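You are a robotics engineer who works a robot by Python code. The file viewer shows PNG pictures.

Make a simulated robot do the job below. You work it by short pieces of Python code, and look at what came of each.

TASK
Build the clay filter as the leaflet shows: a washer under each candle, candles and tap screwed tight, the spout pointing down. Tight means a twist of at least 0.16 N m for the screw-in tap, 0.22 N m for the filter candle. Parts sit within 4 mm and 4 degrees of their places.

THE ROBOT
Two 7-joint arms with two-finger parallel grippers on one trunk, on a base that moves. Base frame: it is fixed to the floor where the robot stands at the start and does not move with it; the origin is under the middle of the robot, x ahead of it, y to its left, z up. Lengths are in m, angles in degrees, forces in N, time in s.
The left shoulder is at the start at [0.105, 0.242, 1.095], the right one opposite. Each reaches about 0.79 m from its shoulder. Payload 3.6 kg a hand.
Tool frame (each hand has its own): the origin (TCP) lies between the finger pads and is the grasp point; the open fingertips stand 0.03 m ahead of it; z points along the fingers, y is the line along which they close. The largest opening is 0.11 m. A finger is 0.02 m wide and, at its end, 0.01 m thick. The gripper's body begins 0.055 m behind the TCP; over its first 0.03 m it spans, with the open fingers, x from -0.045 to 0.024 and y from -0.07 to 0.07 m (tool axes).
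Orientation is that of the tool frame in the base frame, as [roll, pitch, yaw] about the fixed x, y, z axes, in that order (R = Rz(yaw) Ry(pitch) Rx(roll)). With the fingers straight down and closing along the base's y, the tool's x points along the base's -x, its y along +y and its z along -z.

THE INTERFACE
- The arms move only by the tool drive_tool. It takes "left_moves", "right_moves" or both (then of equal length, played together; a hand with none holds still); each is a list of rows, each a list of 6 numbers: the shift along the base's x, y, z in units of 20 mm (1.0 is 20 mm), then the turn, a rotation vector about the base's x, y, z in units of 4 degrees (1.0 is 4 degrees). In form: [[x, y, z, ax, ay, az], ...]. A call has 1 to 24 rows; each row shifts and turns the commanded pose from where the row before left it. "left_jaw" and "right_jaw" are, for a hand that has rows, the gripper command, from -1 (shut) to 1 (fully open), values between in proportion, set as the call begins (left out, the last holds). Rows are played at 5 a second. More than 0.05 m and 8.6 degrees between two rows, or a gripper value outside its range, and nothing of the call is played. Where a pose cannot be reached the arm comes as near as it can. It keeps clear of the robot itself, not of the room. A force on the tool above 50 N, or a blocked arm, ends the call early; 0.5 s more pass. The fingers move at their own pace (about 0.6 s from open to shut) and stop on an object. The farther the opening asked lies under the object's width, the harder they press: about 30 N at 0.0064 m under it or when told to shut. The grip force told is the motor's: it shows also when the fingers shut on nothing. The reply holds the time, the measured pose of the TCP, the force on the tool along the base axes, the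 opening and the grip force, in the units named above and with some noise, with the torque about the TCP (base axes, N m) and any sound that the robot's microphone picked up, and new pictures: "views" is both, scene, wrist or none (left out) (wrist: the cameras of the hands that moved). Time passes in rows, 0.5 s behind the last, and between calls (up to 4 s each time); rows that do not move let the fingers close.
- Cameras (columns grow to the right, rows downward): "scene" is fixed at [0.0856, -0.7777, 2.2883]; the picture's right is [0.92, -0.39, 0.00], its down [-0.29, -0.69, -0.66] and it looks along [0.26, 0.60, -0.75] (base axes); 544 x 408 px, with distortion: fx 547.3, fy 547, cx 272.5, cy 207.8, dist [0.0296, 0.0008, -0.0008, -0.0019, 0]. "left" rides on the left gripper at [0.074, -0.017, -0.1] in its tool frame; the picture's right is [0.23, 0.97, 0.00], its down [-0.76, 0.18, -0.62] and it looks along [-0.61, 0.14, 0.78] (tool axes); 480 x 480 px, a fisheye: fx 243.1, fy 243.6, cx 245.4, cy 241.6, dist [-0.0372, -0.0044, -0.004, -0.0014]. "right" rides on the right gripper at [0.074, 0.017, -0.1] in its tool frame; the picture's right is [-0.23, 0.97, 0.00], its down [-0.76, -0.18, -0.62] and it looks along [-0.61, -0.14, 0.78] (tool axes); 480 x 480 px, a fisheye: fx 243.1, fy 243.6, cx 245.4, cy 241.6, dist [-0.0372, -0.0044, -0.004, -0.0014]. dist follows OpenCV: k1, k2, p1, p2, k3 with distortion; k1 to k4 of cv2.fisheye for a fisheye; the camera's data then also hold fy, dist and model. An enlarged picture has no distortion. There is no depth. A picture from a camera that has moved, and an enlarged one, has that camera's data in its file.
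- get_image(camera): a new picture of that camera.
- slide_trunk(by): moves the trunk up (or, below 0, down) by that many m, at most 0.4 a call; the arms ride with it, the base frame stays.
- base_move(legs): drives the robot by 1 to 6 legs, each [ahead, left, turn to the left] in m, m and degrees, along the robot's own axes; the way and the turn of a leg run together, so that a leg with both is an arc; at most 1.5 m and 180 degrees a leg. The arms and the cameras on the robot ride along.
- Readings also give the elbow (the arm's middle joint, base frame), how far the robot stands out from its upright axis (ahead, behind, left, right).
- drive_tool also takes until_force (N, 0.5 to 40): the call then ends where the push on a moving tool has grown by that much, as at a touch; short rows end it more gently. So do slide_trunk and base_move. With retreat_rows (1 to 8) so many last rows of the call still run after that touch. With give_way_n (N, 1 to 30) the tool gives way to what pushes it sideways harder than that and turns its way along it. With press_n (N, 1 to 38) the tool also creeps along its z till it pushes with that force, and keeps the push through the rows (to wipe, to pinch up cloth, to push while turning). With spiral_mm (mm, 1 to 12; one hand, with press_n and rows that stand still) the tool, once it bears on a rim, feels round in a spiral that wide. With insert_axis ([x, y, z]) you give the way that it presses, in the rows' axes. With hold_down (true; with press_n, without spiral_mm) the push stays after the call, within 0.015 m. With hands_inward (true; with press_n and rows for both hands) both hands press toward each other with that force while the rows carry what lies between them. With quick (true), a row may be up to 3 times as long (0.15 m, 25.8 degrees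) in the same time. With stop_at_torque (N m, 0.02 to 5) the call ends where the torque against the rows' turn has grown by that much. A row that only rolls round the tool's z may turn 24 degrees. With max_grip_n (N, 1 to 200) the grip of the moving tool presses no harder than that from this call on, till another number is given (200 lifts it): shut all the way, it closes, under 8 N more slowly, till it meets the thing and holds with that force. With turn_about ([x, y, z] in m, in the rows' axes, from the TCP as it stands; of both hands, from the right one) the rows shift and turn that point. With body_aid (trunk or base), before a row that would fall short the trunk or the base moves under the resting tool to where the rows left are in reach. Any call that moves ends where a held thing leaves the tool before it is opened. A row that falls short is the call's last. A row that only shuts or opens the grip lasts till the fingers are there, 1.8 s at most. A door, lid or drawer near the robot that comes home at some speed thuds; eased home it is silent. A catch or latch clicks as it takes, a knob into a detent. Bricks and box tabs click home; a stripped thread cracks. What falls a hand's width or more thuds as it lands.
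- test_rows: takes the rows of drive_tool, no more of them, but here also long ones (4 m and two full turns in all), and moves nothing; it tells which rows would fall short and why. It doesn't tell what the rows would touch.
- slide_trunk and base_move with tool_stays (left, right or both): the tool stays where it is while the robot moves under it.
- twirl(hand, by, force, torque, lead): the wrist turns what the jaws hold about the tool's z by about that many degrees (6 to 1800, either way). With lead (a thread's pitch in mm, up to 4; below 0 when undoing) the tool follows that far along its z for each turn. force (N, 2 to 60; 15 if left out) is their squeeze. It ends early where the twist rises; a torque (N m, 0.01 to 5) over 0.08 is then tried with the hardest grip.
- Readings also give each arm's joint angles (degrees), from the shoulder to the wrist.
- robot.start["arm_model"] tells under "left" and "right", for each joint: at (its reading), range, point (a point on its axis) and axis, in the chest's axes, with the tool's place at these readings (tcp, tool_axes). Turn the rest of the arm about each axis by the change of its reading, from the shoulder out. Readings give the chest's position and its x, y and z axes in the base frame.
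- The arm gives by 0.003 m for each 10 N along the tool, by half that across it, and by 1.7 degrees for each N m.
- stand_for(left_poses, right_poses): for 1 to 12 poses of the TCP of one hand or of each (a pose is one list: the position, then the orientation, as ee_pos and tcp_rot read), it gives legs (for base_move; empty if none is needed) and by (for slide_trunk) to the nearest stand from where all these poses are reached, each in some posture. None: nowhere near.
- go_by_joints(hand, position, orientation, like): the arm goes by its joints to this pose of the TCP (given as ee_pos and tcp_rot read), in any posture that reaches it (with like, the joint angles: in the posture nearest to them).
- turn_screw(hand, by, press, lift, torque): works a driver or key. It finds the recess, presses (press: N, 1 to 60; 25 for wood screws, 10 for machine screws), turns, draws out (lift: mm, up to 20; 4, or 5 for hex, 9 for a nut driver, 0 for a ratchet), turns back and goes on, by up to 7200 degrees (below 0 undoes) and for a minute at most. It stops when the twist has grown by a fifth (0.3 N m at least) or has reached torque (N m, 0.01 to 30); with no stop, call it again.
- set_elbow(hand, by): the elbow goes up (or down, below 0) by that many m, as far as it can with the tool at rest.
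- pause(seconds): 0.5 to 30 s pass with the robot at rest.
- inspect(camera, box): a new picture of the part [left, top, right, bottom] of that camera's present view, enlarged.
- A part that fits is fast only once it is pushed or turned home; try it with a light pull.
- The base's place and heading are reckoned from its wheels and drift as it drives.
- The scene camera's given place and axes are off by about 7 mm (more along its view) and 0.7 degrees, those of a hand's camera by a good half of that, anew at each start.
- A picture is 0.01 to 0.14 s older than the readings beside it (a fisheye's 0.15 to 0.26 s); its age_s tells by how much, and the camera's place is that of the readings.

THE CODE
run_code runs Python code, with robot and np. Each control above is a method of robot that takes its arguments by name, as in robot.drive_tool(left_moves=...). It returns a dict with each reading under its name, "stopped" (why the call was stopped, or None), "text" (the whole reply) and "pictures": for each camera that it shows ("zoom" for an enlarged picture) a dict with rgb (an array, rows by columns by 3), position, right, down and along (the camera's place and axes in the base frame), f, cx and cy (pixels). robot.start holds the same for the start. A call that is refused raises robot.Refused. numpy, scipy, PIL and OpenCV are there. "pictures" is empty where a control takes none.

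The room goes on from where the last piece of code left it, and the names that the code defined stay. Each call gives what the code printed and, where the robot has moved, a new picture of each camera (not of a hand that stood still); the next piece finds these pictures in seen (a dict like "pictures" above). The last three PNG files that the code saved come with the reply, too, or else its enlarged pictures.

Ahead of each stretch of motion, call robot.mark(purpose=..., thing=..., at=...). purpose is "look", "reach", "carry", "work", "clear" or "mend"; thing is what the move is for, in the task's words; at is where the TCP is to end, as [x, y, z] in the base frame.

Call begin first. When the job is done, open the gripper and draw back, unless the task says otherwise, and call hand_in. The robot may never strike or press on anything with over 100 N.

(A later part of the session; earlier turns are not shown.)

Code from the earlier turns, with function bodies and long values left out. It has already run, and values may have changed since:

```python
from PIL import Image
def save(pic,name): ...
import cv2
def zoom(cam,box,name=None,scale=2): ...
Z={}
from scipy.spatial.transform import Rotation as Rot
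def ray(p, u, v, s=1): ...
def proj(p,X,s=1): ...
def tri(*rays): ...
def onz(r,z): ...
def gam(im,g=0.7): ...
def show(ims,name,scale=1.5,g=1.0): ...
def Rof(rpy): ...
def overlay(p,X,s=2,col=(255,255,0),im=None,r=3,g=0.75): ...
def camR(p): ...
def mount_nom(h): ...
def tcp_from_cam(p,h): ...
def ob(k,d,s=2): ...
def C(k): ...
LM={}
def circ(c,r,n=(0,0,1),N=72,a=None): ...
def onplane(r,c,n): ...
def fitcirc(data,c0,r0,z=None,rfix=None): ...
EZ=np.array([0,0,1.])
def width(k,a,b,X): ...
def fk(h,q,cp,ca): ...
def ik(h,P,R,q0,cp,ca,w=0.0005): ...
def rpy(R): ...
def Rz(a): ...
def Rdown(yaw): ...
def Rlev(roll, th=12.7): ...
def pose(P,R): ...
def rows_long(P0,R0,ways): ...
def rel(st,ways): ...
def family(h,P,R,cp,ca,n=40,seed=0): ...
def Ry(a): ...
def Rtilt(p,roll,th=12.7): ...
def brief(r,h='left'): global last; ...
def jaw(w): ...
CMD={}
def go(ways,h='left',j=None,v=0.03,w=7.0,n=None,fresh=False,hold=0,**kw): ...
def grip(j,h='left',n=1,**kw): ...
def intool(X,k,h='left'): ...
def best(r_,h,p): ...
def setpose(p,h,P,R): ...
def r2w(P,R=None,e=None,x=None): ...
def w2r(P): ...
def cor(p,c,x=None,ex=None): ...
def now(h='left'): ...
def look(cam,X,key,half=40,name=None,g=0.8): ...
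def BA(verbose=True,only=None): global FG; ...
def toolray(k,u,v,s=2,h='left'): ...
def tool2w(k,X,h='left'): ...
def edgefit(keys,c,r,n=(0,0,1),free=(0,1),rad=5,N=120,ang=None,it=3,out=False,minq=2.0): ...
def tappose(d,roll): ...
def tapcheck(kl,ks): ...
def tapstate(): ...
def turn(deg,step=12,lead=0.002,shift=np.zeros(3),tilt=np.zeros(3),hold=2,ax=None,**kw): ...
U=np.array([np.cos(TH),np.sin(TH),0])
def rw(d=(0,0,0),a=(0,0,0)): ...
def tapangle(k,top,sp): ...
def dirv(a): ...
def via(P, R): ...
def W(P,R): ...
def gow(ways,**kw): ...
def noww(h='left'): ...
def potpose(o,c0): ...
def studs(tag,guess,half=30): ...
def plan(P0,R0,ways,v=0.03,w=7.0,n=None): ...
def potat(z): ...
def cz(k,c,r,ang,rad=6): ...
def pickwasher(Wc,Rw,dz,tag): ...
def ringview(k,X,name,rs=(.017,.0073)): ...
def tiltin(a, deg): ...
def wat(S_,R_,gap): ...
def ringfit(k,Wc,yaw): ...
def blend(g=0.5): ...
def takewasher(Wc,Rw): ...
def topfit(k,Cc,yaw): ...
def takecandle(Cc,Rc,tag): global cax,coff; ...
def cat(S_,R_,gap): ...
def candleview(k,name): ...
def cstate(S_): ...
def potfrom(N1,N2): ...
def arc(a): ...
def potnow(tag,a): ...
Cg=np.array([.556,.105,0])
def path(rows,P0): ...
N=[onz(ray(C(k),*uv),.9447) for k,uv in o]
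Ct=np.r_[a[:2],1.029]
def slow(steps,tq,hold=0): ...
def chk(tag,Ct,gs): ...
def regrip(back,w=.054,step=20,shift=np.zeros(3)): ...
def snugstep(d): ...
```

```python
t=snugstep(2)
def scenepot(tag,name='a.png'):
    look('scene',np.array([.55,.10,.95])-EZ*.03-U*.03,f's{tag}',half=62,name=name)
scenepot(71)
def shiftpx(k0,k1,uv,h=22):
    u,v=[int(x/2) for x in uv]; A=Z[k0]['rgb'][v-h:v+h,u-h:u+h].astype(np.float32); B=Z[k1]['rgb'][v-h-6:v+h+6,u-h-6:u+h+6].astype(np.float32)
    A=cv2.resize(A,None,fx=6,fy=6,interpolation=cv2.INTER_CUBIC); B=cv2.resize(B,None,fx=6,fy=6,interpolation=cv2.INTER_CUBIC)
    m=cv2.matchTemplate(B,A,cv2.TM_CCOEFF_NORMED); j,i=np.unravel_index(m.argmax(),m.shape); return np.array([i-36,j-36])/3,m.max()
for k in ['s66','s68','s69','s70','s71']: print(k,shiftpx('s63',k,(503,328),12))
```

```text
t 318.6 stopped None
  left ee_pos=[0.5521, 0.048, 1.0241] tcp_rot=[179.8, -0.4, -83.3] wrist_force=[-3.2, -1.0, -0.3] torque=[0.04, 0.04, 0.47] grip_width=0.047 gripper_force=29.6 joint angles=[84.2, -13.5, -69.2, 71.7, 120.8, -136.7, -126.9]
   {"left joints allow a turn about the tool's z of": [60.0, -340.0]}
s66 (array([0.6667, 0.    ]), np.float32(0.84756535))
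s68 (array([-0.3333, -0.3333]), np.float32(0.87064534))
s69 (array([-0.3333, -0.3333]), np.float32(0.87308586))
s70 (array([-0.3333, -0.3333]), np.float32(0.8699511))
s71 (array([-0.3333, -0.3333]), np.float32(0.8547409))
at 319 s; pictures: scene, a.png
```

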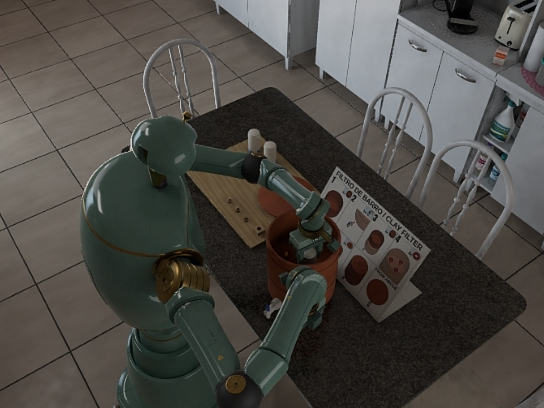

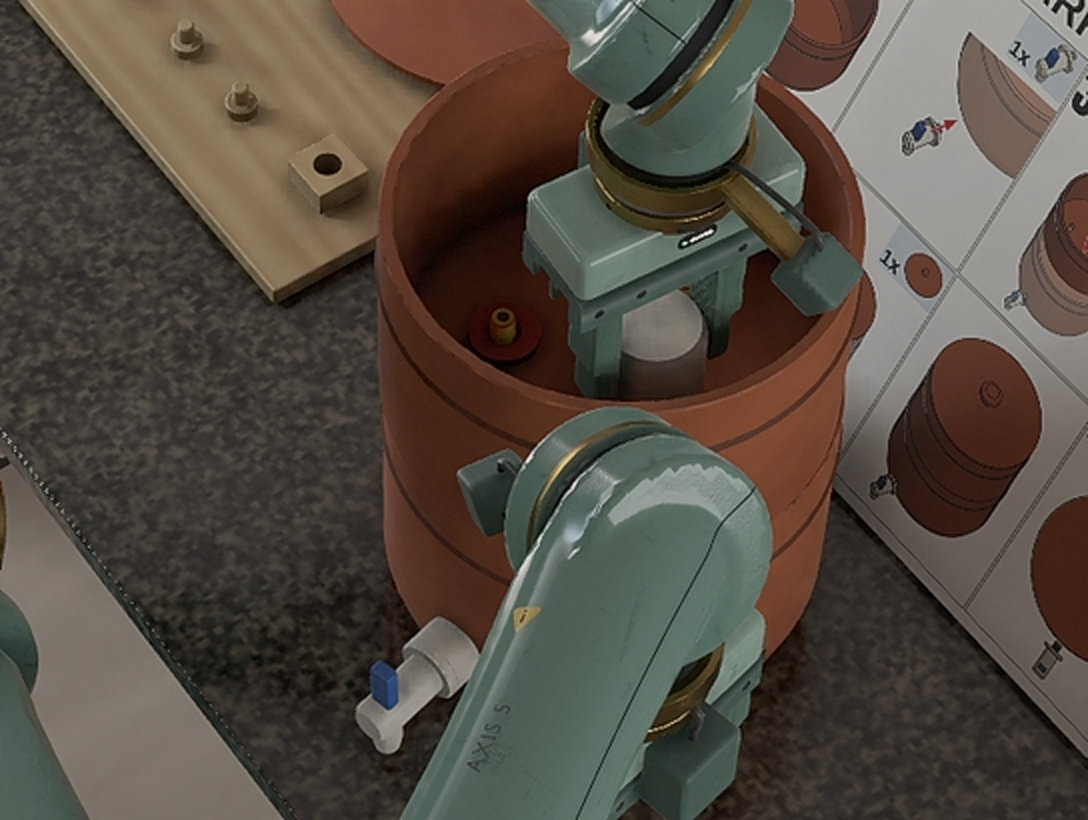

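```python
ps=cor(seen['scene'],'s')
B0=onz(ray(C('s71'),840,495,2),.765); B1=onz(ray(ps,378,323),.765); e=(B0-B1)/np.linalg.norm(B0-B1)
o_,d_=ray(ps,431,253); T1=o_+d_*((B1-o_)@e)/(d_@e); T0=onz(ray(ps,337,167),T1[2]); print('leaflet',B0,B1,T1,T0)
P,Rh=noww(); y0=np.degrees(np.arctan2(-Rh[1,0],-Rh[0,0])); print(y0)
Cc=LM['c2']; Rc=Rdown(268)
ways=[(P+EZ*.065,Rdown(y0)),(np.array([.575,.22,1.10]),Rdown(y0+50)),(np.array([.66,.56,1.0]),Rdown(y0+140)),(np.r_[Cc[:2],.908],Rc)]
rows=plan(*now(),[W(*x) for x in ways],0.04,8.0,None)
print(len(rows)); print(np.round(np.c_[path(rows,P),np.cumsum(np.array(rows)[:,5])*4],3))
def merge(rows,k=2):
    out=[]
    for i in range(0,len(rows),k):
        a=np.array(rows[i:i+k]); R=Rot.identity()
        for x in a: R=Rot.from_rotvec(np.radians(x[3:]*4))*R
        out.append([float(x) for x in np.r_[a[:,:3].sum(0),np.degrees(R.as_rotvec())/4]])
    return out
print(robot.test_rows(left_moves=merge(rows)+[[0,0,-2.2,0,0,0]])['text'][:600])
```

```text
leaflet [0.6874 0.0912 0.765 ] [ 0.7302 -0.1045  0.765 ] [ 0.8837 -0.071   1.0087] [0.7944 0.3518 1.0087]
97.34667731468498
25
[[  0.55    0.052   1.044   0.   ]
 [  0.55    0.052   1.08    0.001]
 [  0.55    0.055   1.091   4.378]
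 [  0.552   0.07    1.094  12.277]
 [  0.556   0.095   1.096  20.176]
 [  0.561   0.127   1.098  28.074]
 [  0.567   0.162   1.099  35.973]
 [  0.573   0.196   1.1    43.872]
 [  0.578   0.226   1.1    51.771]
 [  0.584   0.254   1.098  59.67 ]
 [  0.591   0.283   1.095  67.568]
 [  0.598   0.312   1.089  75.467]
 [  0.606   0.341   1.082  83.366]
 [  0.614   0.371   1.074  91.265]
 [  0.622   0.401   1.064  99.163]
 [  0.631   0.431   1.053 107.062]
 [  0.639   0.462   1.041 114.961]
 [  0.648   0.492   1.029 122.86 ]
 [  0.656   0.523   1.016 130.758]
 [  0.664   0.554   1.002 138.657]
 [  0.672   0.584   0.986 146.313]
 [  0.68    0.615   0.965 153.92 ]
 [  0.688   0.647   0.94  161.526]
 [  0.694   0.672   0.919 167.612]
 [  0.697   0.685   0.908 170.654]]
every row is in reach
at 319 s; pictures: scene
```

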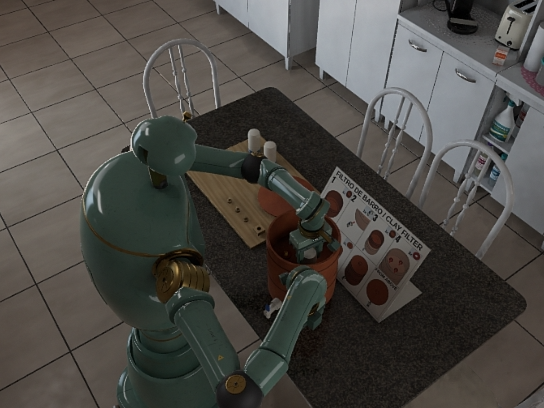

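```python
robot.mark(purpose='clear',thing='filter candle',at=(P+EZ*.065).tolist())
r=grip(jaw(.062),n=1); assert r['left_grip_width']>.058
robot.mark(purpose='reach',thing='filter candle',at=(Cc-EZ*.002).tolist())
r=gow(ways,fresh=True,v=.04,w=8.4,hold=2)
look('left',Cc,'l72_c',half=60)
a=edgefit(['l72_c'],Cc,.021,free=(0,1),rad=25,it=3,minq=.5); a=edgefit(['l72_c'],a[:3],.021,free=(0,1,2),rad=8,it=4,minq=.3)
Image.fromarray(overlay(C('l72_c'),circ(a[:3],a[3],N=36),r=1,g=1,col=(255,0,0))).save('b.png')
scenepot(72)
```

```text
t 319.1 stopped None
  left ee_pos=[0.5544, 0.0471, 1.0238] tcp_rot=[179.9, -0.3, -83.7] wrist_force=[0.1, 0.5, 0.5] torque=[-0.03, 0.01, 0.02] grip_width=0.0621 gripper_force=0.1 joint angles=[84.3, -13.6, -69.1, 71.4, 120.8, -136.9, -127.4]
   {'left_mean force': [-0.7, -0.08, -0.49], 'right_mean force': [-0.3, -0.14, 0.1], "left joints allow a turn about the tool's z of": [60.0, -340.0]}
t 324.5 stopped None
  left ee_pos=[0.6986, 0.6826, 0.9066] tcp_rot=[-179.9, 0.0, 87.0] wrist_force=[0.5, 0.3, 0.4] torque=[0.0, -0.02, 0.01] grip_width=0.0621 gripper_force=0.1 joint angles=[82.6, 60.9, -85.2, 63.4, 115.7, -94.9, -56.6]
   {"left joints allow a turn about the tool's z of": [120.0, -230.0]}
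t 325.0 stopped None
  left ee_pos=[0.6986, 0.6825, 0.9068] tcp_rot=[180.0, -0.1, 86.9] wrist_force=[0.3, 0.7, -0.2] torque=[0.01, 0.0, -0.02] grip_width=0.0621 gripper_force=0.0 joint angles=[82.6, 60.9, -85.2, 63.5, 115.7, -94.9, -56.6]
   {'left_mean force': [0.25, -0.35, -0.02], 'right_mean force': [0.06, 0.26, 0.2], "left joints allow a turn about the tool's z of": [120.0, -230.0]}
  err mm: read [-0.4  3.1 -1.2] cam [-2.   0.9  0.7] deg [ 0.02  0.13 -0.32]
fit [0.6905 0.6869 0.8663 0.021 ] n 118 med 0.13
fit [0.6906 0.6864 0.8655 0.021 ] n 118 med 0.04
at 325 s; pictures: scene, left, b.png, a.png
```

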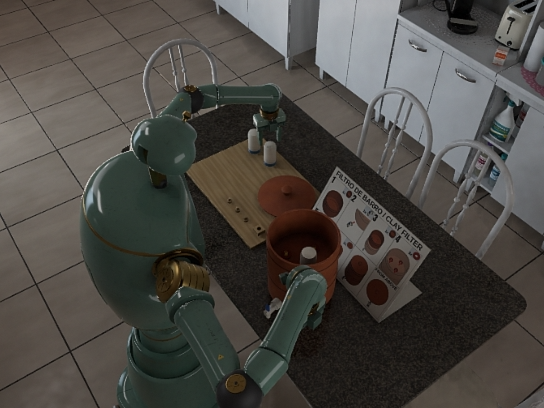

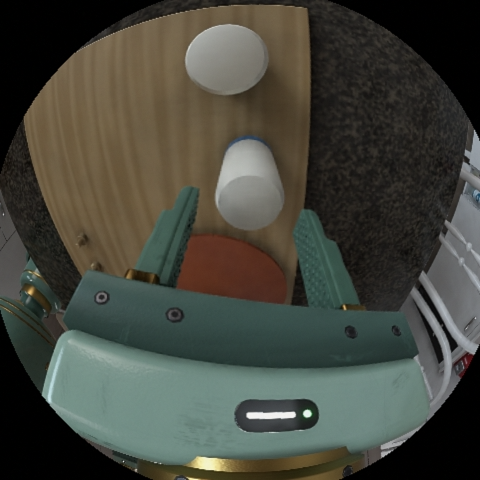

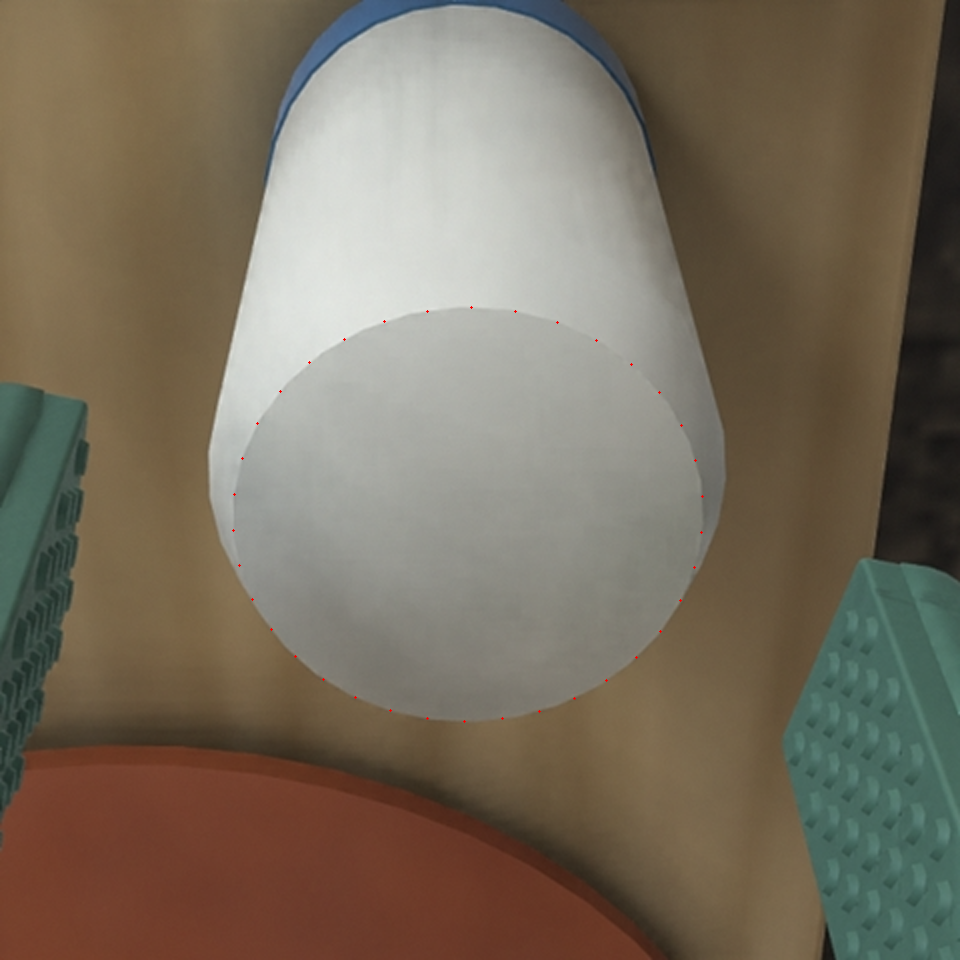

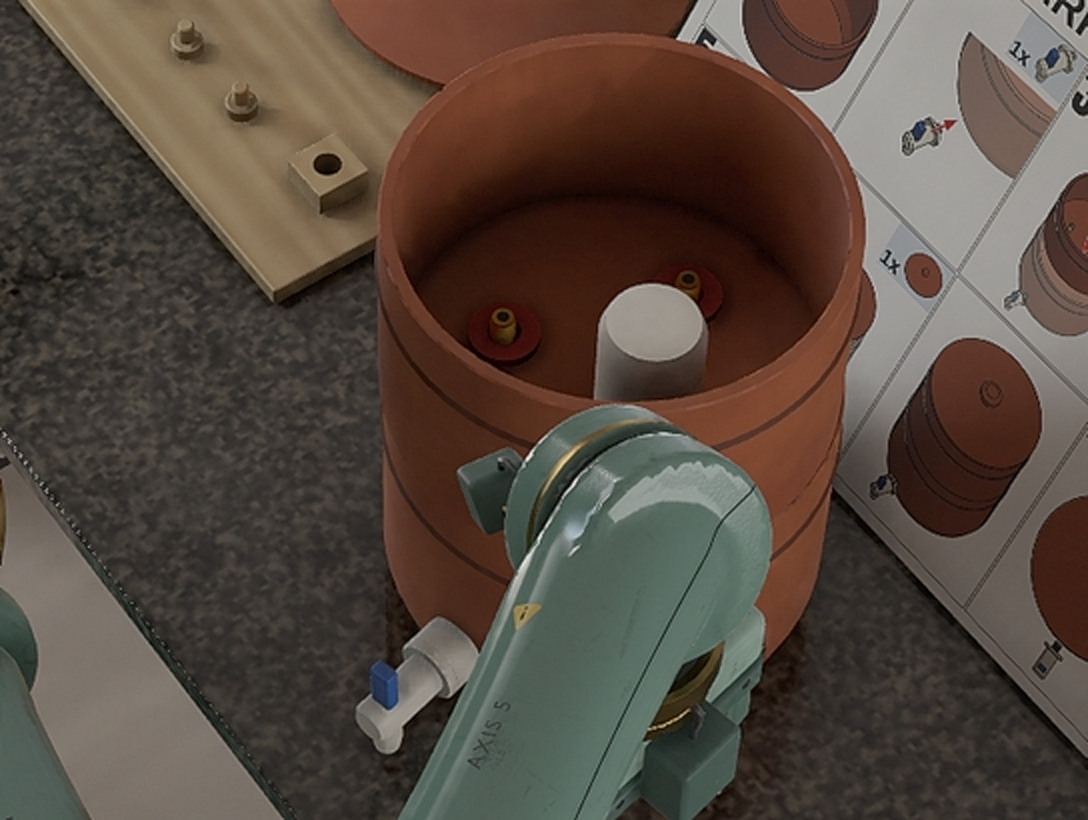

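```python
Cc=np.r_[a[:2],.8660]
takecandle(Cc,Rc,73)
S1=np.array([.6057,.1239,.9447]); S2=np.array([.5164,.1367,.9447])
P,Rh=noww(); y0=268
Rf=Rdown(y0+160)
Pf,_=cat(S1,Rf,.012); print(Pf)
ways=[(P+EZ*.035,Rdown(y0)),(np.array([.675,.60,1.0]),Rdown(y0+30)),(np.array([.635,.33,1.155]),Rdown(y0+100)),(np.r_[Pf[:2]+[.002,.008],1.158],Rdown(y0+150)),(np.r_[Pf[:2],1.13],Rf),(Pf,Rf)]
rows=plan(*now(),[W(*x) for x in ways],0.036,8.2,None)
def pathw(rows):
    P0,R0=now(); return np.array([r2w(p,R0)[0] for p in path(rows,P0)])
print(len(rows)); print(np.round(np.c_[pathw(rows),np.cumsum(np.array(rows)[:,5])*4],3))
print(robot.test_rows(left_moves=merge(rows)+[[0,0,-1.2,0,0,0]])['text'][:600])
```

```text
t 326.6 stopped None
  left ee_pos=[0.7001, 0.6801, 0.8652] tcp_rot=[-179.9, -0.1, 86.9] wrist_force=[0.1, -0.1, 0.6] torque=[-0.06, 0.01, 0.01] grip_width=0.0621 gripper_force=0.0 joint angles=[79.2, 58.0, -87.6, 58.9, 114.0, -87.5, -61.2]
   {"left joints allow a turn about the tool's z of": [110.0, -240.0]}
  err mm: read [0.7 0.6 1.2] cam [-1.4 -0.5  1.9] deg [ 0.04  0.21 -0.28]
t 327.6 stopped None
  left ee_pos=[0.6999, 0.6799, 0.8652] tcp_rot=[-179.8, -0.1, 86.9] wrist_force=[-0.3, 0.1, 0.0] torque=[-0.02, 0.03, -0.01] grip_width=0.0469 gripper_force=29.9 joint angles=[79.1, 57.9, -87.6, 58.9, 114.0, -87.6, -61.1]
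   {'left_mean force': [0.03, -0.12, 0.38], 'right_mean force': [0.07, -0.1, 0.25], "left joints allow a turn about the tool's z of": [110.0, -240.0]}
fit [0.6907 0.686  0.8656 0.021 ] n 117 med 0.04
bottom in tool [-0.0003  0.0002  0.0926] [-0.001  0.004  1.   ]
[0.6058 0.1235 1.0493]
25
[[  0.691   0.686   0.879   0.176]
 [  0.691   0.686   0.906   2.095]
 [  0.688   0.672   0.936  10.044]
 [  0.683   0.646   0.963  17.992]
 [  0.678   0.616   0.987  25.94 ]
 [  0.673   0.589   1.01   33.857]
 [  0.669   0.561   1.032  41.731]
 [  0.664   0.533   1.056  49.606]
 [  0.66    0.503   1.079  57.48 ]
 [  0.655   0.472   1.1    65.355]
 [  0.651   0.44    1.12   73.229]
 [  0.646   0.408   1.136  81.103]
 [  0.642   0.376   1.147  88.978]
 [  0.637   0.344   1.154  96.852]
 [  0.632   0.312   1.155 104.819]
 [  0.628   0.275   1.156 112.861]
 [  0.622   0.236   1.157 120.904]
 [  0.617   0.198   1.157 128.947]
 [  0.613   0.165   1.158 136.99 ]
 [  0.609   0.141   1.158 145.033]
 [  0.607   0.128   1.155 153.076]
 [  0.606   0.124   1.128 160.436]
 [  0.606   0.124   1.096 160.436]
 [  0.606   0.124   1.066 160.436]
 [  0.606   0.124   1.049 160.436]]
every row is in reach
at 328 s; pictures: scene, left, b.png
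```

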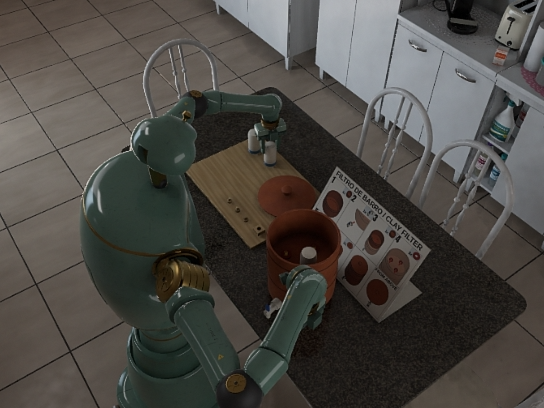

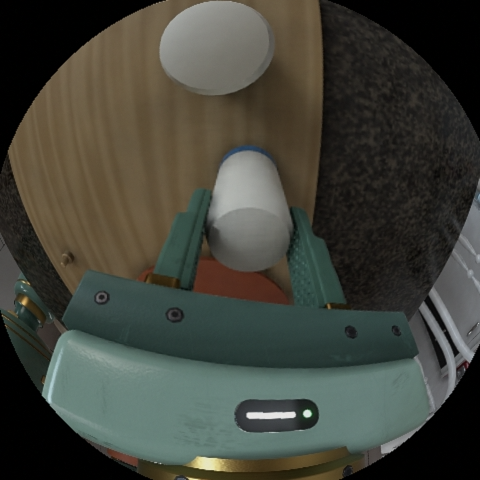

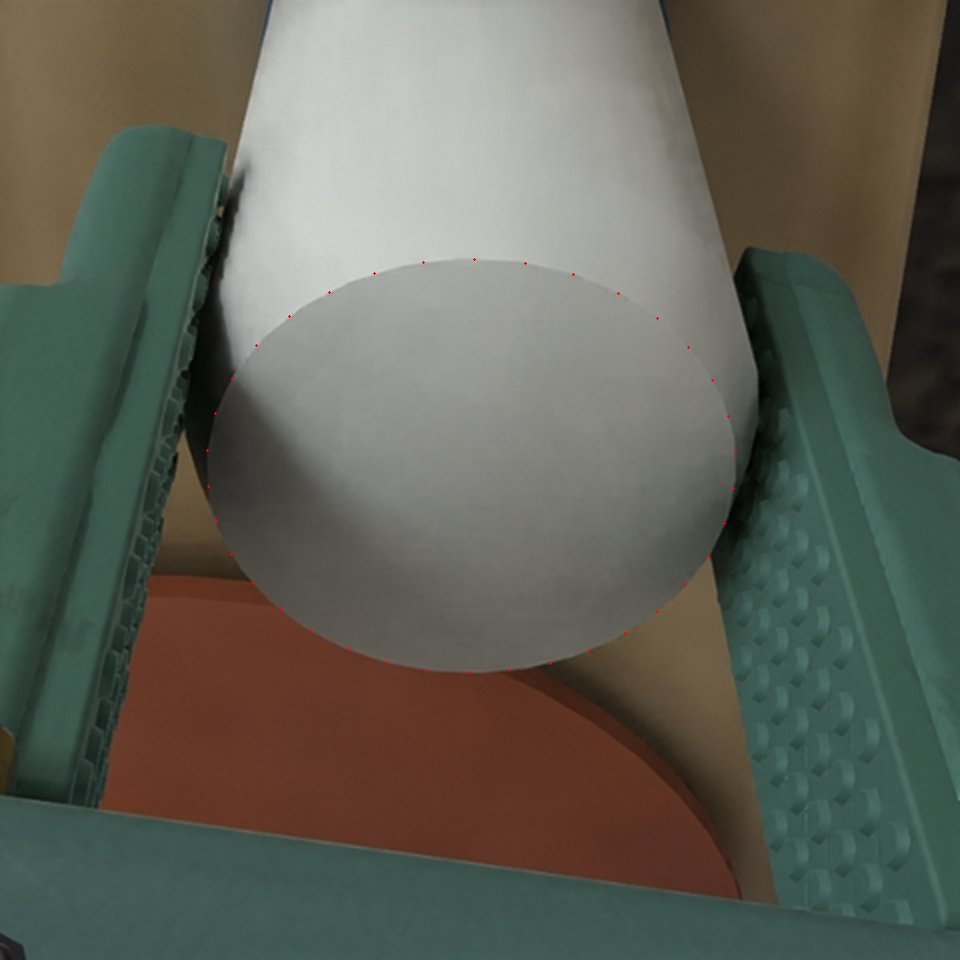

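```python
def spread(P,y0,pts,y1,hold0=1):
    L=np.cumsum([np.linalg.norm(b-a_) for a_,b in zip([P]+pts[:-1],pts)])
    f=np.clip((L-(L[0] if hold0 else 0))/(L[-1]-(L[0] if hold0 else 0)),0,1)
    return [(p,Rdown(y0+(y1-y0)*x)) for p,x in zip(pts,f)]
ways=spread(P,y0,[P+EZ*.025]+[w_[0] for w_ in ways[1:]],y0+160)
rows=plan(*now(),[W(*x) for x in ways],0.04,8.4,22); A=np.array(rows); print(np.linalg.norm(A[:,:3],axis=1).max()*.02,np.linalg.norm(A[:,3:],axis=1).max()*4)
robot.mark(purpose='carry',thing='filter candle',at=(Pf-EZ*.018).tolist())
r=gow(ways,v=.04,w=8.4,n=22,hold=2)
cstate(S1)
look('left',S1+EZ*.05,'l74_c',half=75); candleview('l74_c','b.png')
o=studs(74,[S2],half=30); print([onz(ray(C(k),*uv),.9447)-S2 for k,uv in o])
look('left',np.r_[LM['S3'][:2],1.0265],'l74_1',half=70); a=edgefit(['l74_1'],np.r_[LM['S3'][:2],1.0265],.021,free=(0,1,2),rad=12,it=5,minq=.3)
```

```text
0.04598849075681029 8.099419606788247
t 332.7 stopped None
  left ee_pos=[0.6084, 0.1176, 1.048] tcp_rot=[180.0, 0.2, -112.9] wrist_force=[-1.0, 0.6, -1.7] torque=[0.0, -0.01, -0.02] grip_width=0.0469 gripper_force=30.3 joint angles=[123.4, -4.4, -118.7, 74.9, 148.7, -83.6, 163.1]
   {'left_mean force': [-0.23, 0.33, -2.03], 'right_mean force': [0.19, -0.49, 0.06], "left joints allow a turn about the tool's z of": [360.0, -20.0]}
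  err mm: read [ 0.2  0.  -1.3] cam [-0.2  0.2 -1.5] deg [-0.01  0.01 -0.25]
  bottom-stud mm [-0.1  0.2 10.8] yaw 67.8 tilt [0.04 0.08] F [-0.23, 0.33, -2.03] T [0.0, -0.01, -0.02]
l74_s0 [207.9692 263.9146] 878 [217.4436 265.5148]
[array([ 0.0014, -0.0005,  0.    ])]
fit [0.5515 0.0527 1.0264 0.021 ] n 119 med 0.09
at 333 s; pictures: scene, left, b.png
```

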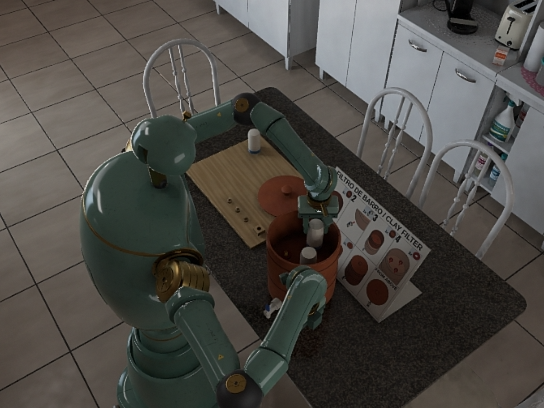

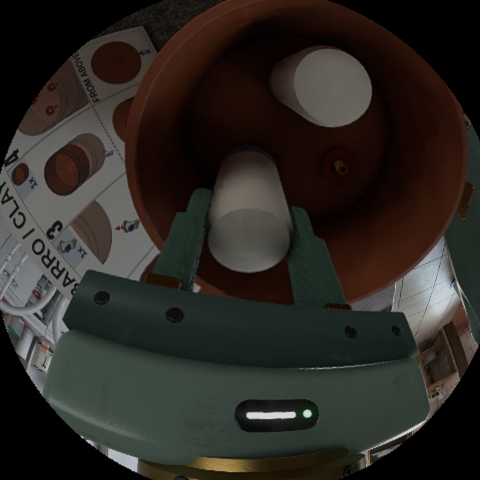

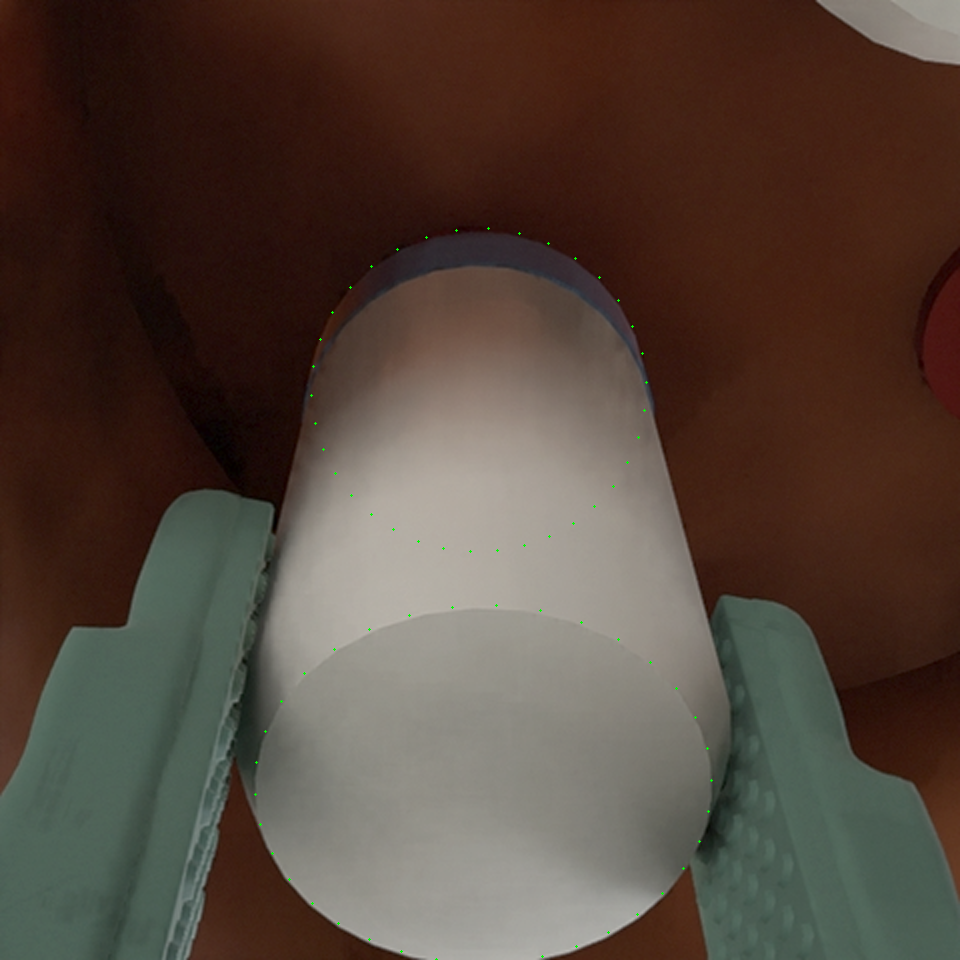

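```python
def lower(dx,dy):
    dz=[3,3,2.5,2,2,2,1.5,1.5,1.5,1.5]
    rows=[[dx/20/2 if i<2 else 0,dy/20/2 if i<2 else 0,-z/20,0,0,0] for i,z in enumerate(dz)]
    r=robot.drive_tool(left_moves=rows,until_force=3); brief(r); CMD['left']=now(); return r
r=lower(.9,-.4); cstate(S1+[.0014,-.0005,0])
```

```text
t 335.3 stopped stopped in row 10 (left hand): the force on the tool changed by as much as was asked; the commanded pose now lies on the row's line, as far along as the tool got
  left ee_pos=[0.6095, 0.1181, 1.0307] tcp_rot=[180.0, 0.2, -112.9] wrist_force=[-2.8, 1.6, -1.4] torque=[0.01, 0.02, 0.0] grip_width=0.0469 gripper_force=29.9 joint angles=[121.6, -4.7, -119.5, 75.0, 146.5, -81.7, 162.9]
   {"left joints allow a turn about the tool's z of": [360.0, -20.0], 'stopped in row 10 (left hand)': "the force on the tool changed by as much as was asked; the commanded pose now lies on the row's line, as far along as the tool got"}
  bottom-stud mm [-0.7  0.9 -6.2] yaw 67.8 tilt [0.12 0.12] F [-2.8, 1.6, -1.4] T [0.01, 0.02, 0.0]
at 335 s; pictures: scene, left
```

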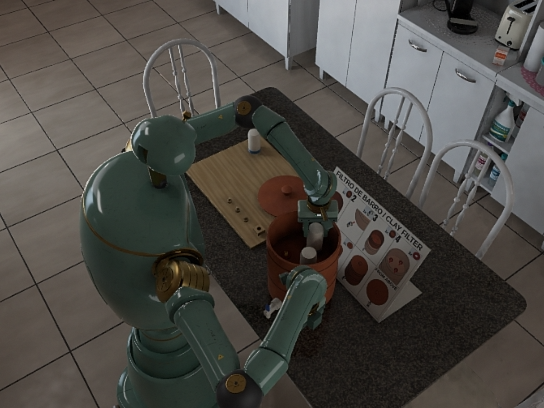

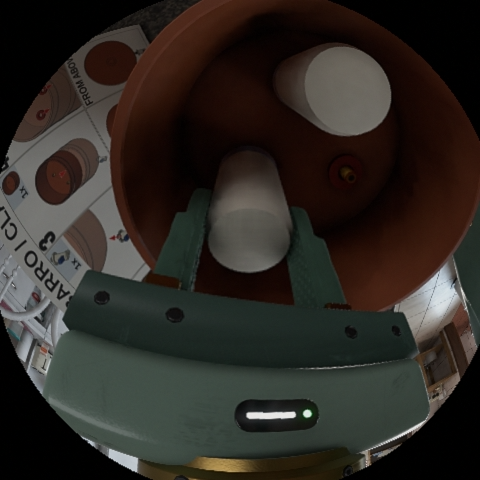

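```python
robot.mark(purpose='work',thing='filter candle',at=np.r_[S1[:2],1.025].tolist())
r=turn(356,step=18,lead=.002,ax=-EZ,shift=np.array([-.0005,.0003,-.0004]),stop_at_torque=0.12)
cstate(S1); scenepot(75); print(shiftpx('s63','s75',(503,328),12))
look('right',Cg+EZ*.921+dirv(-110)*.107,'r75',half=40,name='b.png',g=.7)
```

```text
t 340.0 stopped None
  left ee_pos=[0.6087, 0.1182, 1.0282] tcp_rot=[-180.0, 0.1, -109.1] wrist_force=[0.7, -0.7, 1.6] torque=[0.19, -0.13, -0.05] grip_width=0.0469 gripper_force=29.5 joint angles=[81.3, -4.0, -62.4, 75.2, 123.8, -146.4, -154.8]
   {'left_mean force': [1.36, -1.21, 1.44], 'right_mean force': [0.37, 0.33, -0.06], "left joints allow a turn about the tool's z of": [20.0, -360.0]}
  bottom-stud mm [-0.1  0.5 -8.4] yaw 71.5 tilt [0.07 0.09] F [1.36, -1.21, 1.44] T [0.19, -0.13, -0.05]
(array([ 0.    , -0.3333]), np.float32(0.9306199))
at 340 s; pictures: scene, left, a.png, b.png
```

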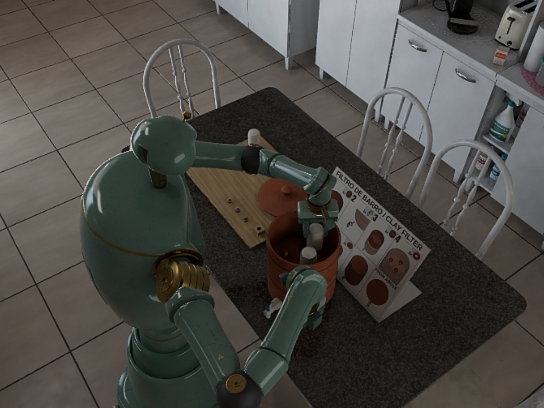

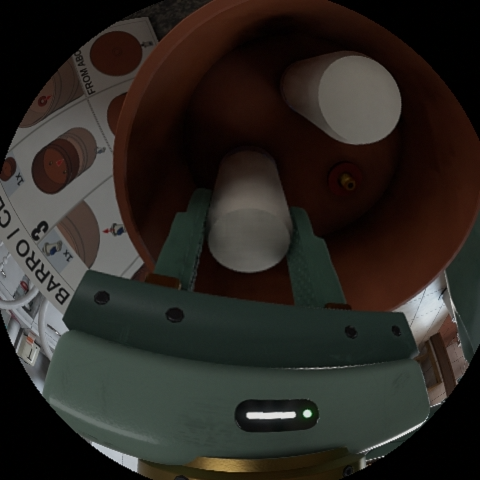

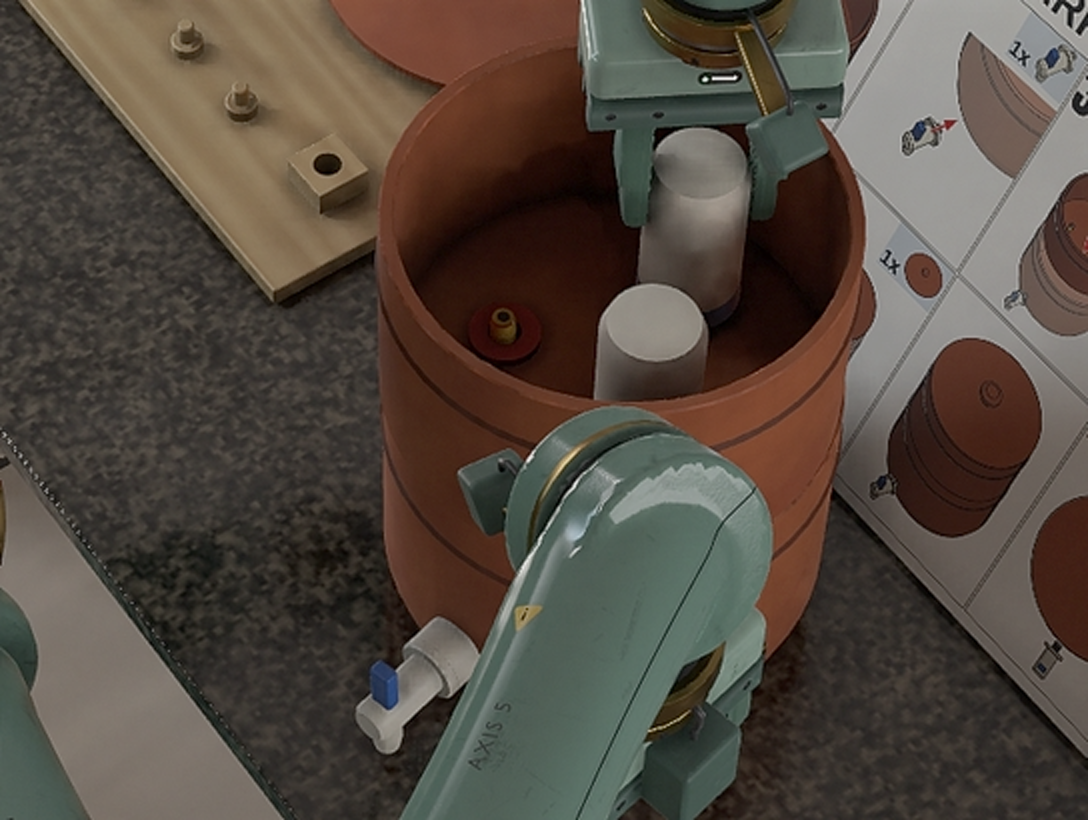

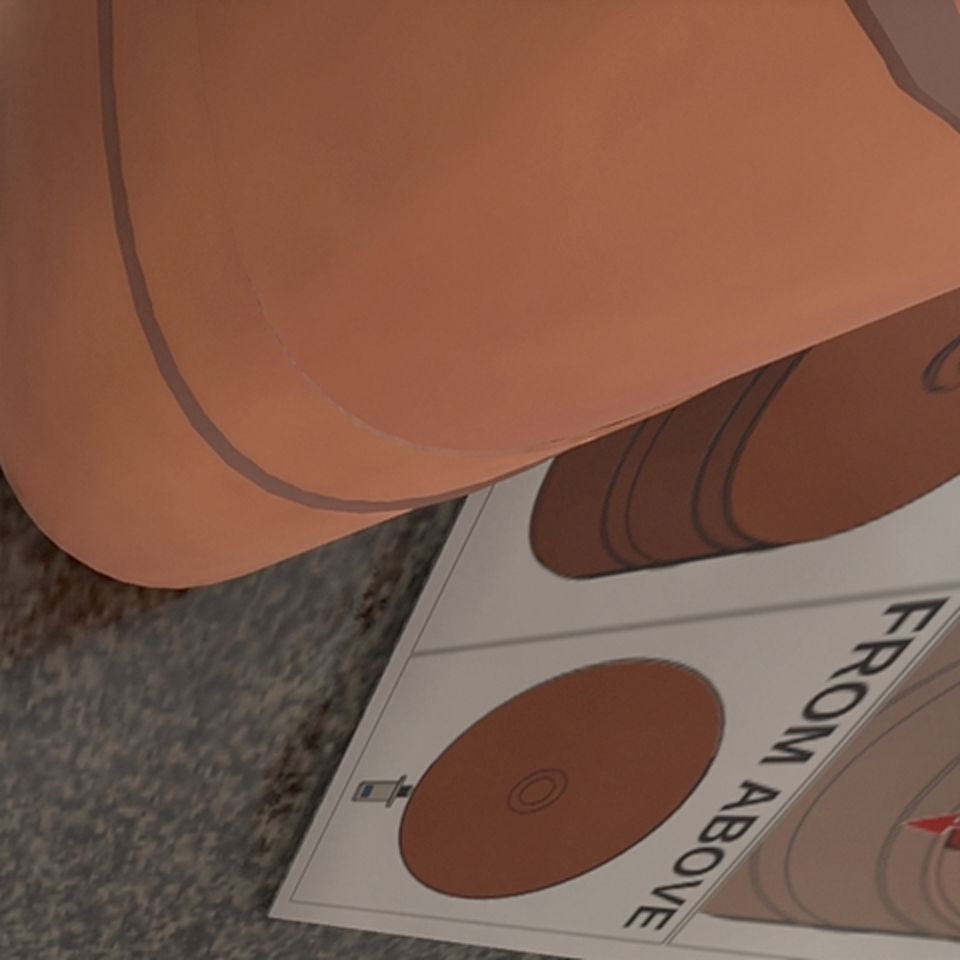

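```python
r=regrip(360,step=22.5)
r=turn(366,step=19,lead=.002,ax=-EZ,stop_at_torque=0.12)
def top(tag,S_,z):
    Ct=np.r_[S_[:2],z]; P,Rh=noww(); print('off',np.round((P-Ct)*1000,1))
    look('left',Ct,f'l{tag}_c',half=70); a=edgefit([f'l{tag}_c'],Ct,.021,free=(0,1,2),rad=9,it=4,minq=.3)
    scenepot(tag); look('right',Cg+EZ*.921+dirv(-110)*.107,f'r{tag}',half=40,name='b.png',g=.7); return a
a=top(76,S1,1.028); print(shiftpx('s63','s76',(503,328),12))
```

```text
t 340.6 stopped None
  left ee_pos=[0.6081, 0.1183, 1.0274] tcp_rot=[-180.0, -0.1, -108.8] wrist_force=[0.6, -0.9, -1.0] torque=[-0.03, -0.01, 0.0] grip_width=0.0538 gripper_force=0.1 joint angles=[81.0, -3.8, -62.3, 75.5, 123.7, -146.2, -154.6]
   {'left_mean force': [0.21, -0.69, 0.69], 'right_mean force': [0.01, -0.04, 0.09], "left joints allow a turn about the tool's z of": [20.0, -360.0]}
t 344.5 stopped None
  left ee_pos=[0.608, 0.1179, 1.0275] tcp_rot=[179.8, -0.2, -108.7] wrist_force=[-0.2, 0.3, 0.5] torque=[0.01, 0.03, 0.01] grip_width=0.0538 gripper_force=0.0 joint angles=[124.8, -6.6, -124.5, 75.4, 151.2, -77.2, 162.8]
   {"left joints allow a turn about the tool's z of": [360.0, -20.0]}
t 345.2 stopped None
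  left ee_pos=[0.6084, 0.118, 1.0278] tcp_rot=[179.8, -0.2, -108.7] wrist_force=[2.0, -0.5, 1.3] torque=[-0.02, -0.03, -0.05] grip_width=0.0468 gripper_force=29.2 joint angles=[124.8, -6.6, -124.5, 75.3, 151.1, -77.2, 162.8]
   {'left_mean force': [0.61, -0.09, 0.8], 'right_mean force': [-0.29, -0.13, 0.21], "left joints allow a turn about the tool's z of": [360.0, -20.0]}
t 349.9 stopped None
  left ee_pos=[0.6072, 0.1186, 1.0259] tcp_rot=[179.8, -0.2, -115.0] wrist_force=[-1.1, 1.6, -0.4] torque=[-0.07, -0.02, -0.03] grip_width=0.0468 gripper_force=29.9 joint angles=[79.5, -4.8, -60.1, 75.1, 124.1, -150.0, -158.8]
   {'left_mean force': [-2.34, 0.96, -0.23], 'right_mean force': [-0.19, -0.21, -0.21], "left joints allow a turn about the tool's z of": [20.0, -360.0]}
off [-1.5 -0.3 -1.8]
fit [0.6044 0.1239 1.0283 0.021 ] n 119 med 0.04
(array([-0.6667, -0.3333]), np.float32(0.9451432))
at 350 s; pictures: scene, left, a.png, b.png
```

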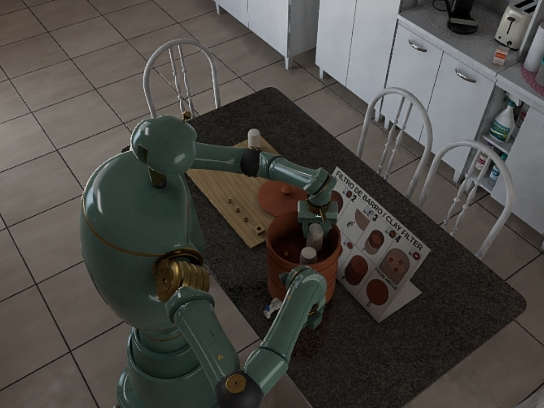

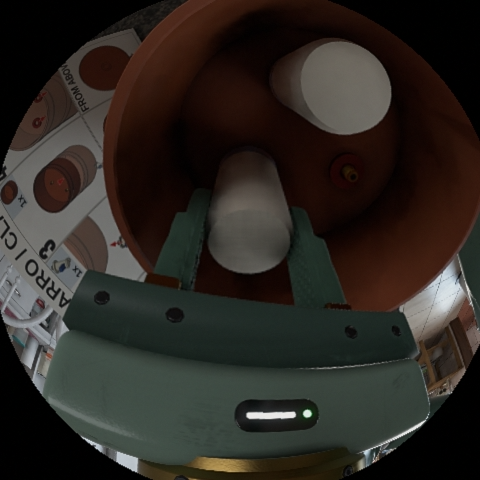

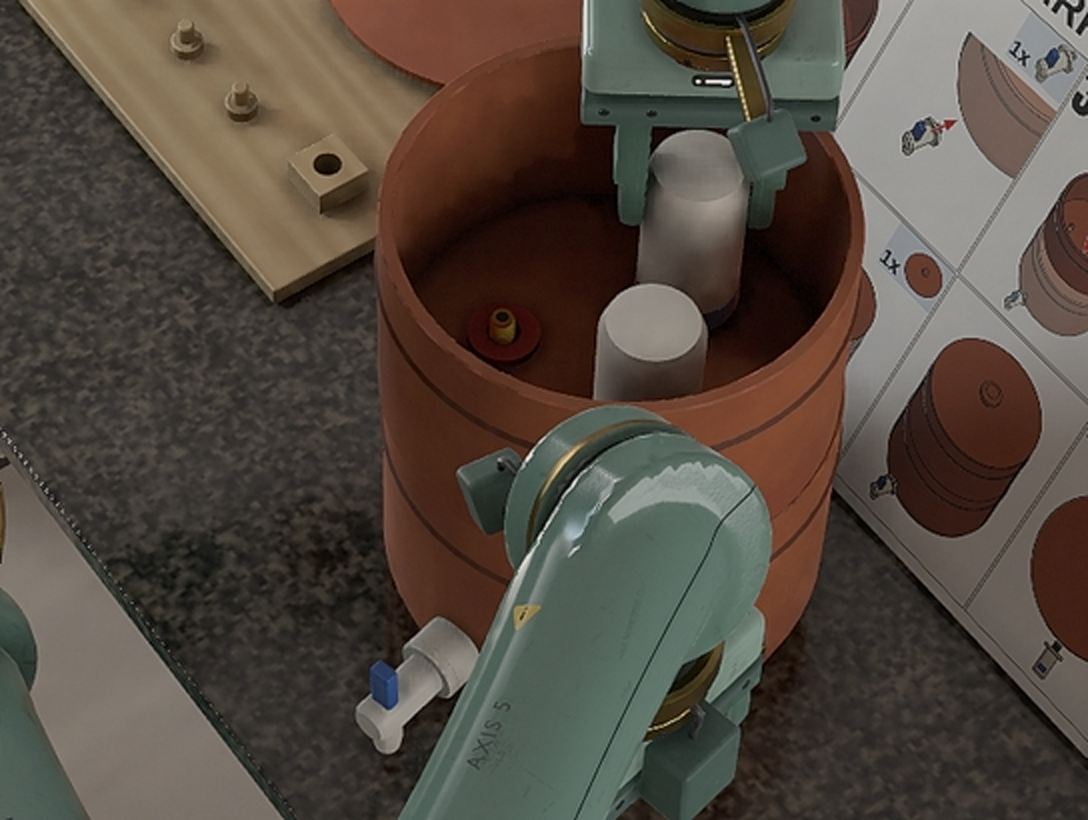

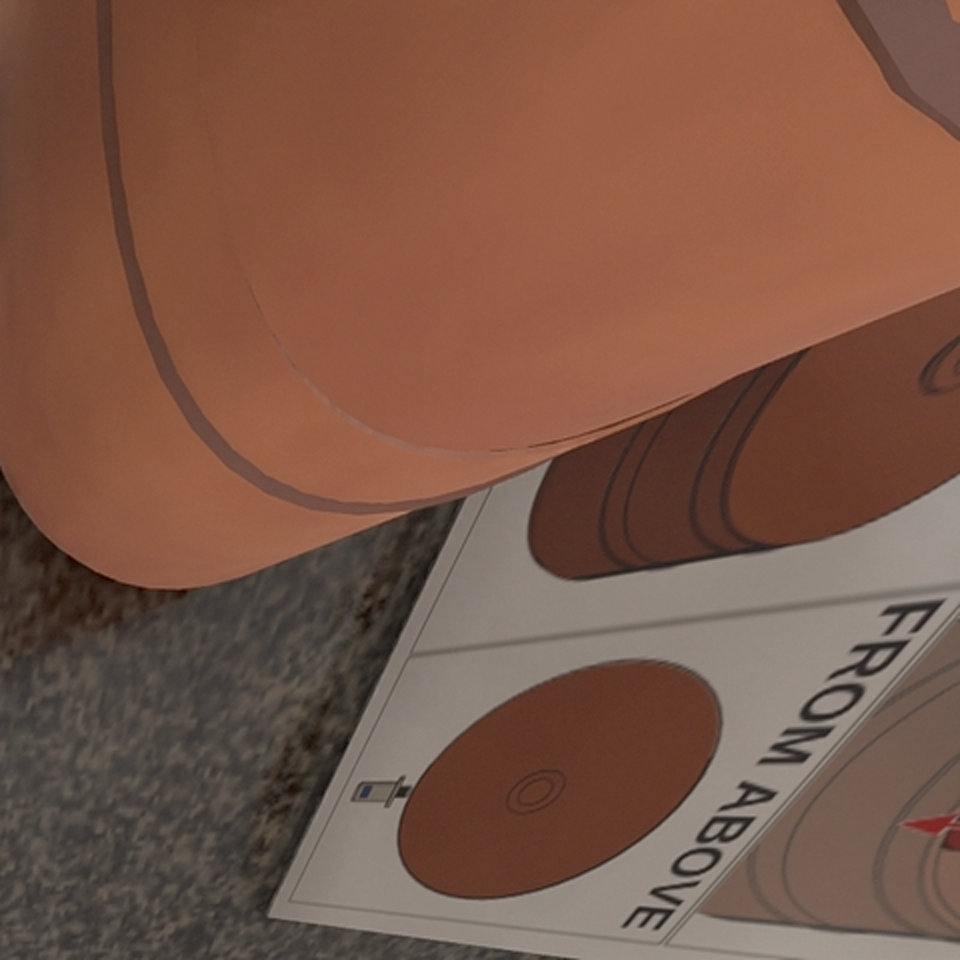

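```python
r=regrip(372,step=22.5)
r=slow([10]+[19]*10+[16,13]+[10]*11,.1)
a=top(77,S1,1.0265); print(shiftpx('s63','s77',(503,328),12))
```

```text
t 350.6 stopped None
  left ee_pos=[0.6075, 0.1183, 1.0262] tcp_rot=[179.8, -0.2, -115.1] wrist_force=[0.1, -0.4, -0.6] torque=[-0.04, 0.01, 0.02] grip_width=0.0541 gripper_force=0.1 joint angles=[79.6, -4.8, -60.1, 75.0, 124.1, -150.0, -158.8]
   {'left_mean force': [-0.82, 0.65, -1.05], 'right_mean force': [-0.29, -0.31, 0.32], "left joints allow a turn about the tool's z of": [20.0, -360.0]}
t 354.9 stopped None
  left ee_pos=[0.6071, 0.1181, 1.026] tcp_rot=[179.7, -0.1, -102.8] wrist_force=[0.0, -0.2, -0.7] torque=[-0.05, 0.02, -0.01] grip_width=0.0541 gripper_force=0.2 joint angles=[124.9, -6.9, -125.1, 75.3, 151.4, -76.5, 168.2]
   {"left joints allow a turn about the tool's z of": [360.0, -10.0]}
t 355.7 stopped None
  left ee_pos=[0.6083, 0.1181, 1.026] tcp_rot=[179.7, -0.1, -102.7] wrist_force=[2.2, -1.6, 0.7] torque=[0.15, 0.09, -0.02] grip_width=0.046 gripper_force=30.0 joint angles=[124.9, -6.9, -125.1, 75.3, 151.5, -76.6, 168.3]
   {'left_mean force': [0.25, -0.07, 0.58], 'right_mean force': [0.15, -0.03, 0.07], "left joints allow a turn about the tool's z of": [360.0, -10.0]}
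t 360.9 stopped None
  left ee_pos=[0.6082, 0.1175, 1.0242] tcp_rot=[179.9, 0.0, -82.1] wrist_force=[2.0, 1.5, 3.1] torque=[0.0, 0.05, 0.01] grip_width=0.046 gripper_force=30.5 joint angles=[83.3, -2.8, -65.9, 75.1, 122.9, -140.5, -131.3]
   {"left joints allow a turn about the tool's z of": [50.0, -350.0]}
off [-0.8 -0.5 -1.5]
fit [0.6049 0.1238 1.0264 0.021 ] n 117 med 0.04
(array([-0.3333, -0.3333]), np.float32(0.9306499))
at 361 s; pictures: scene, left, a.png, b.png
```

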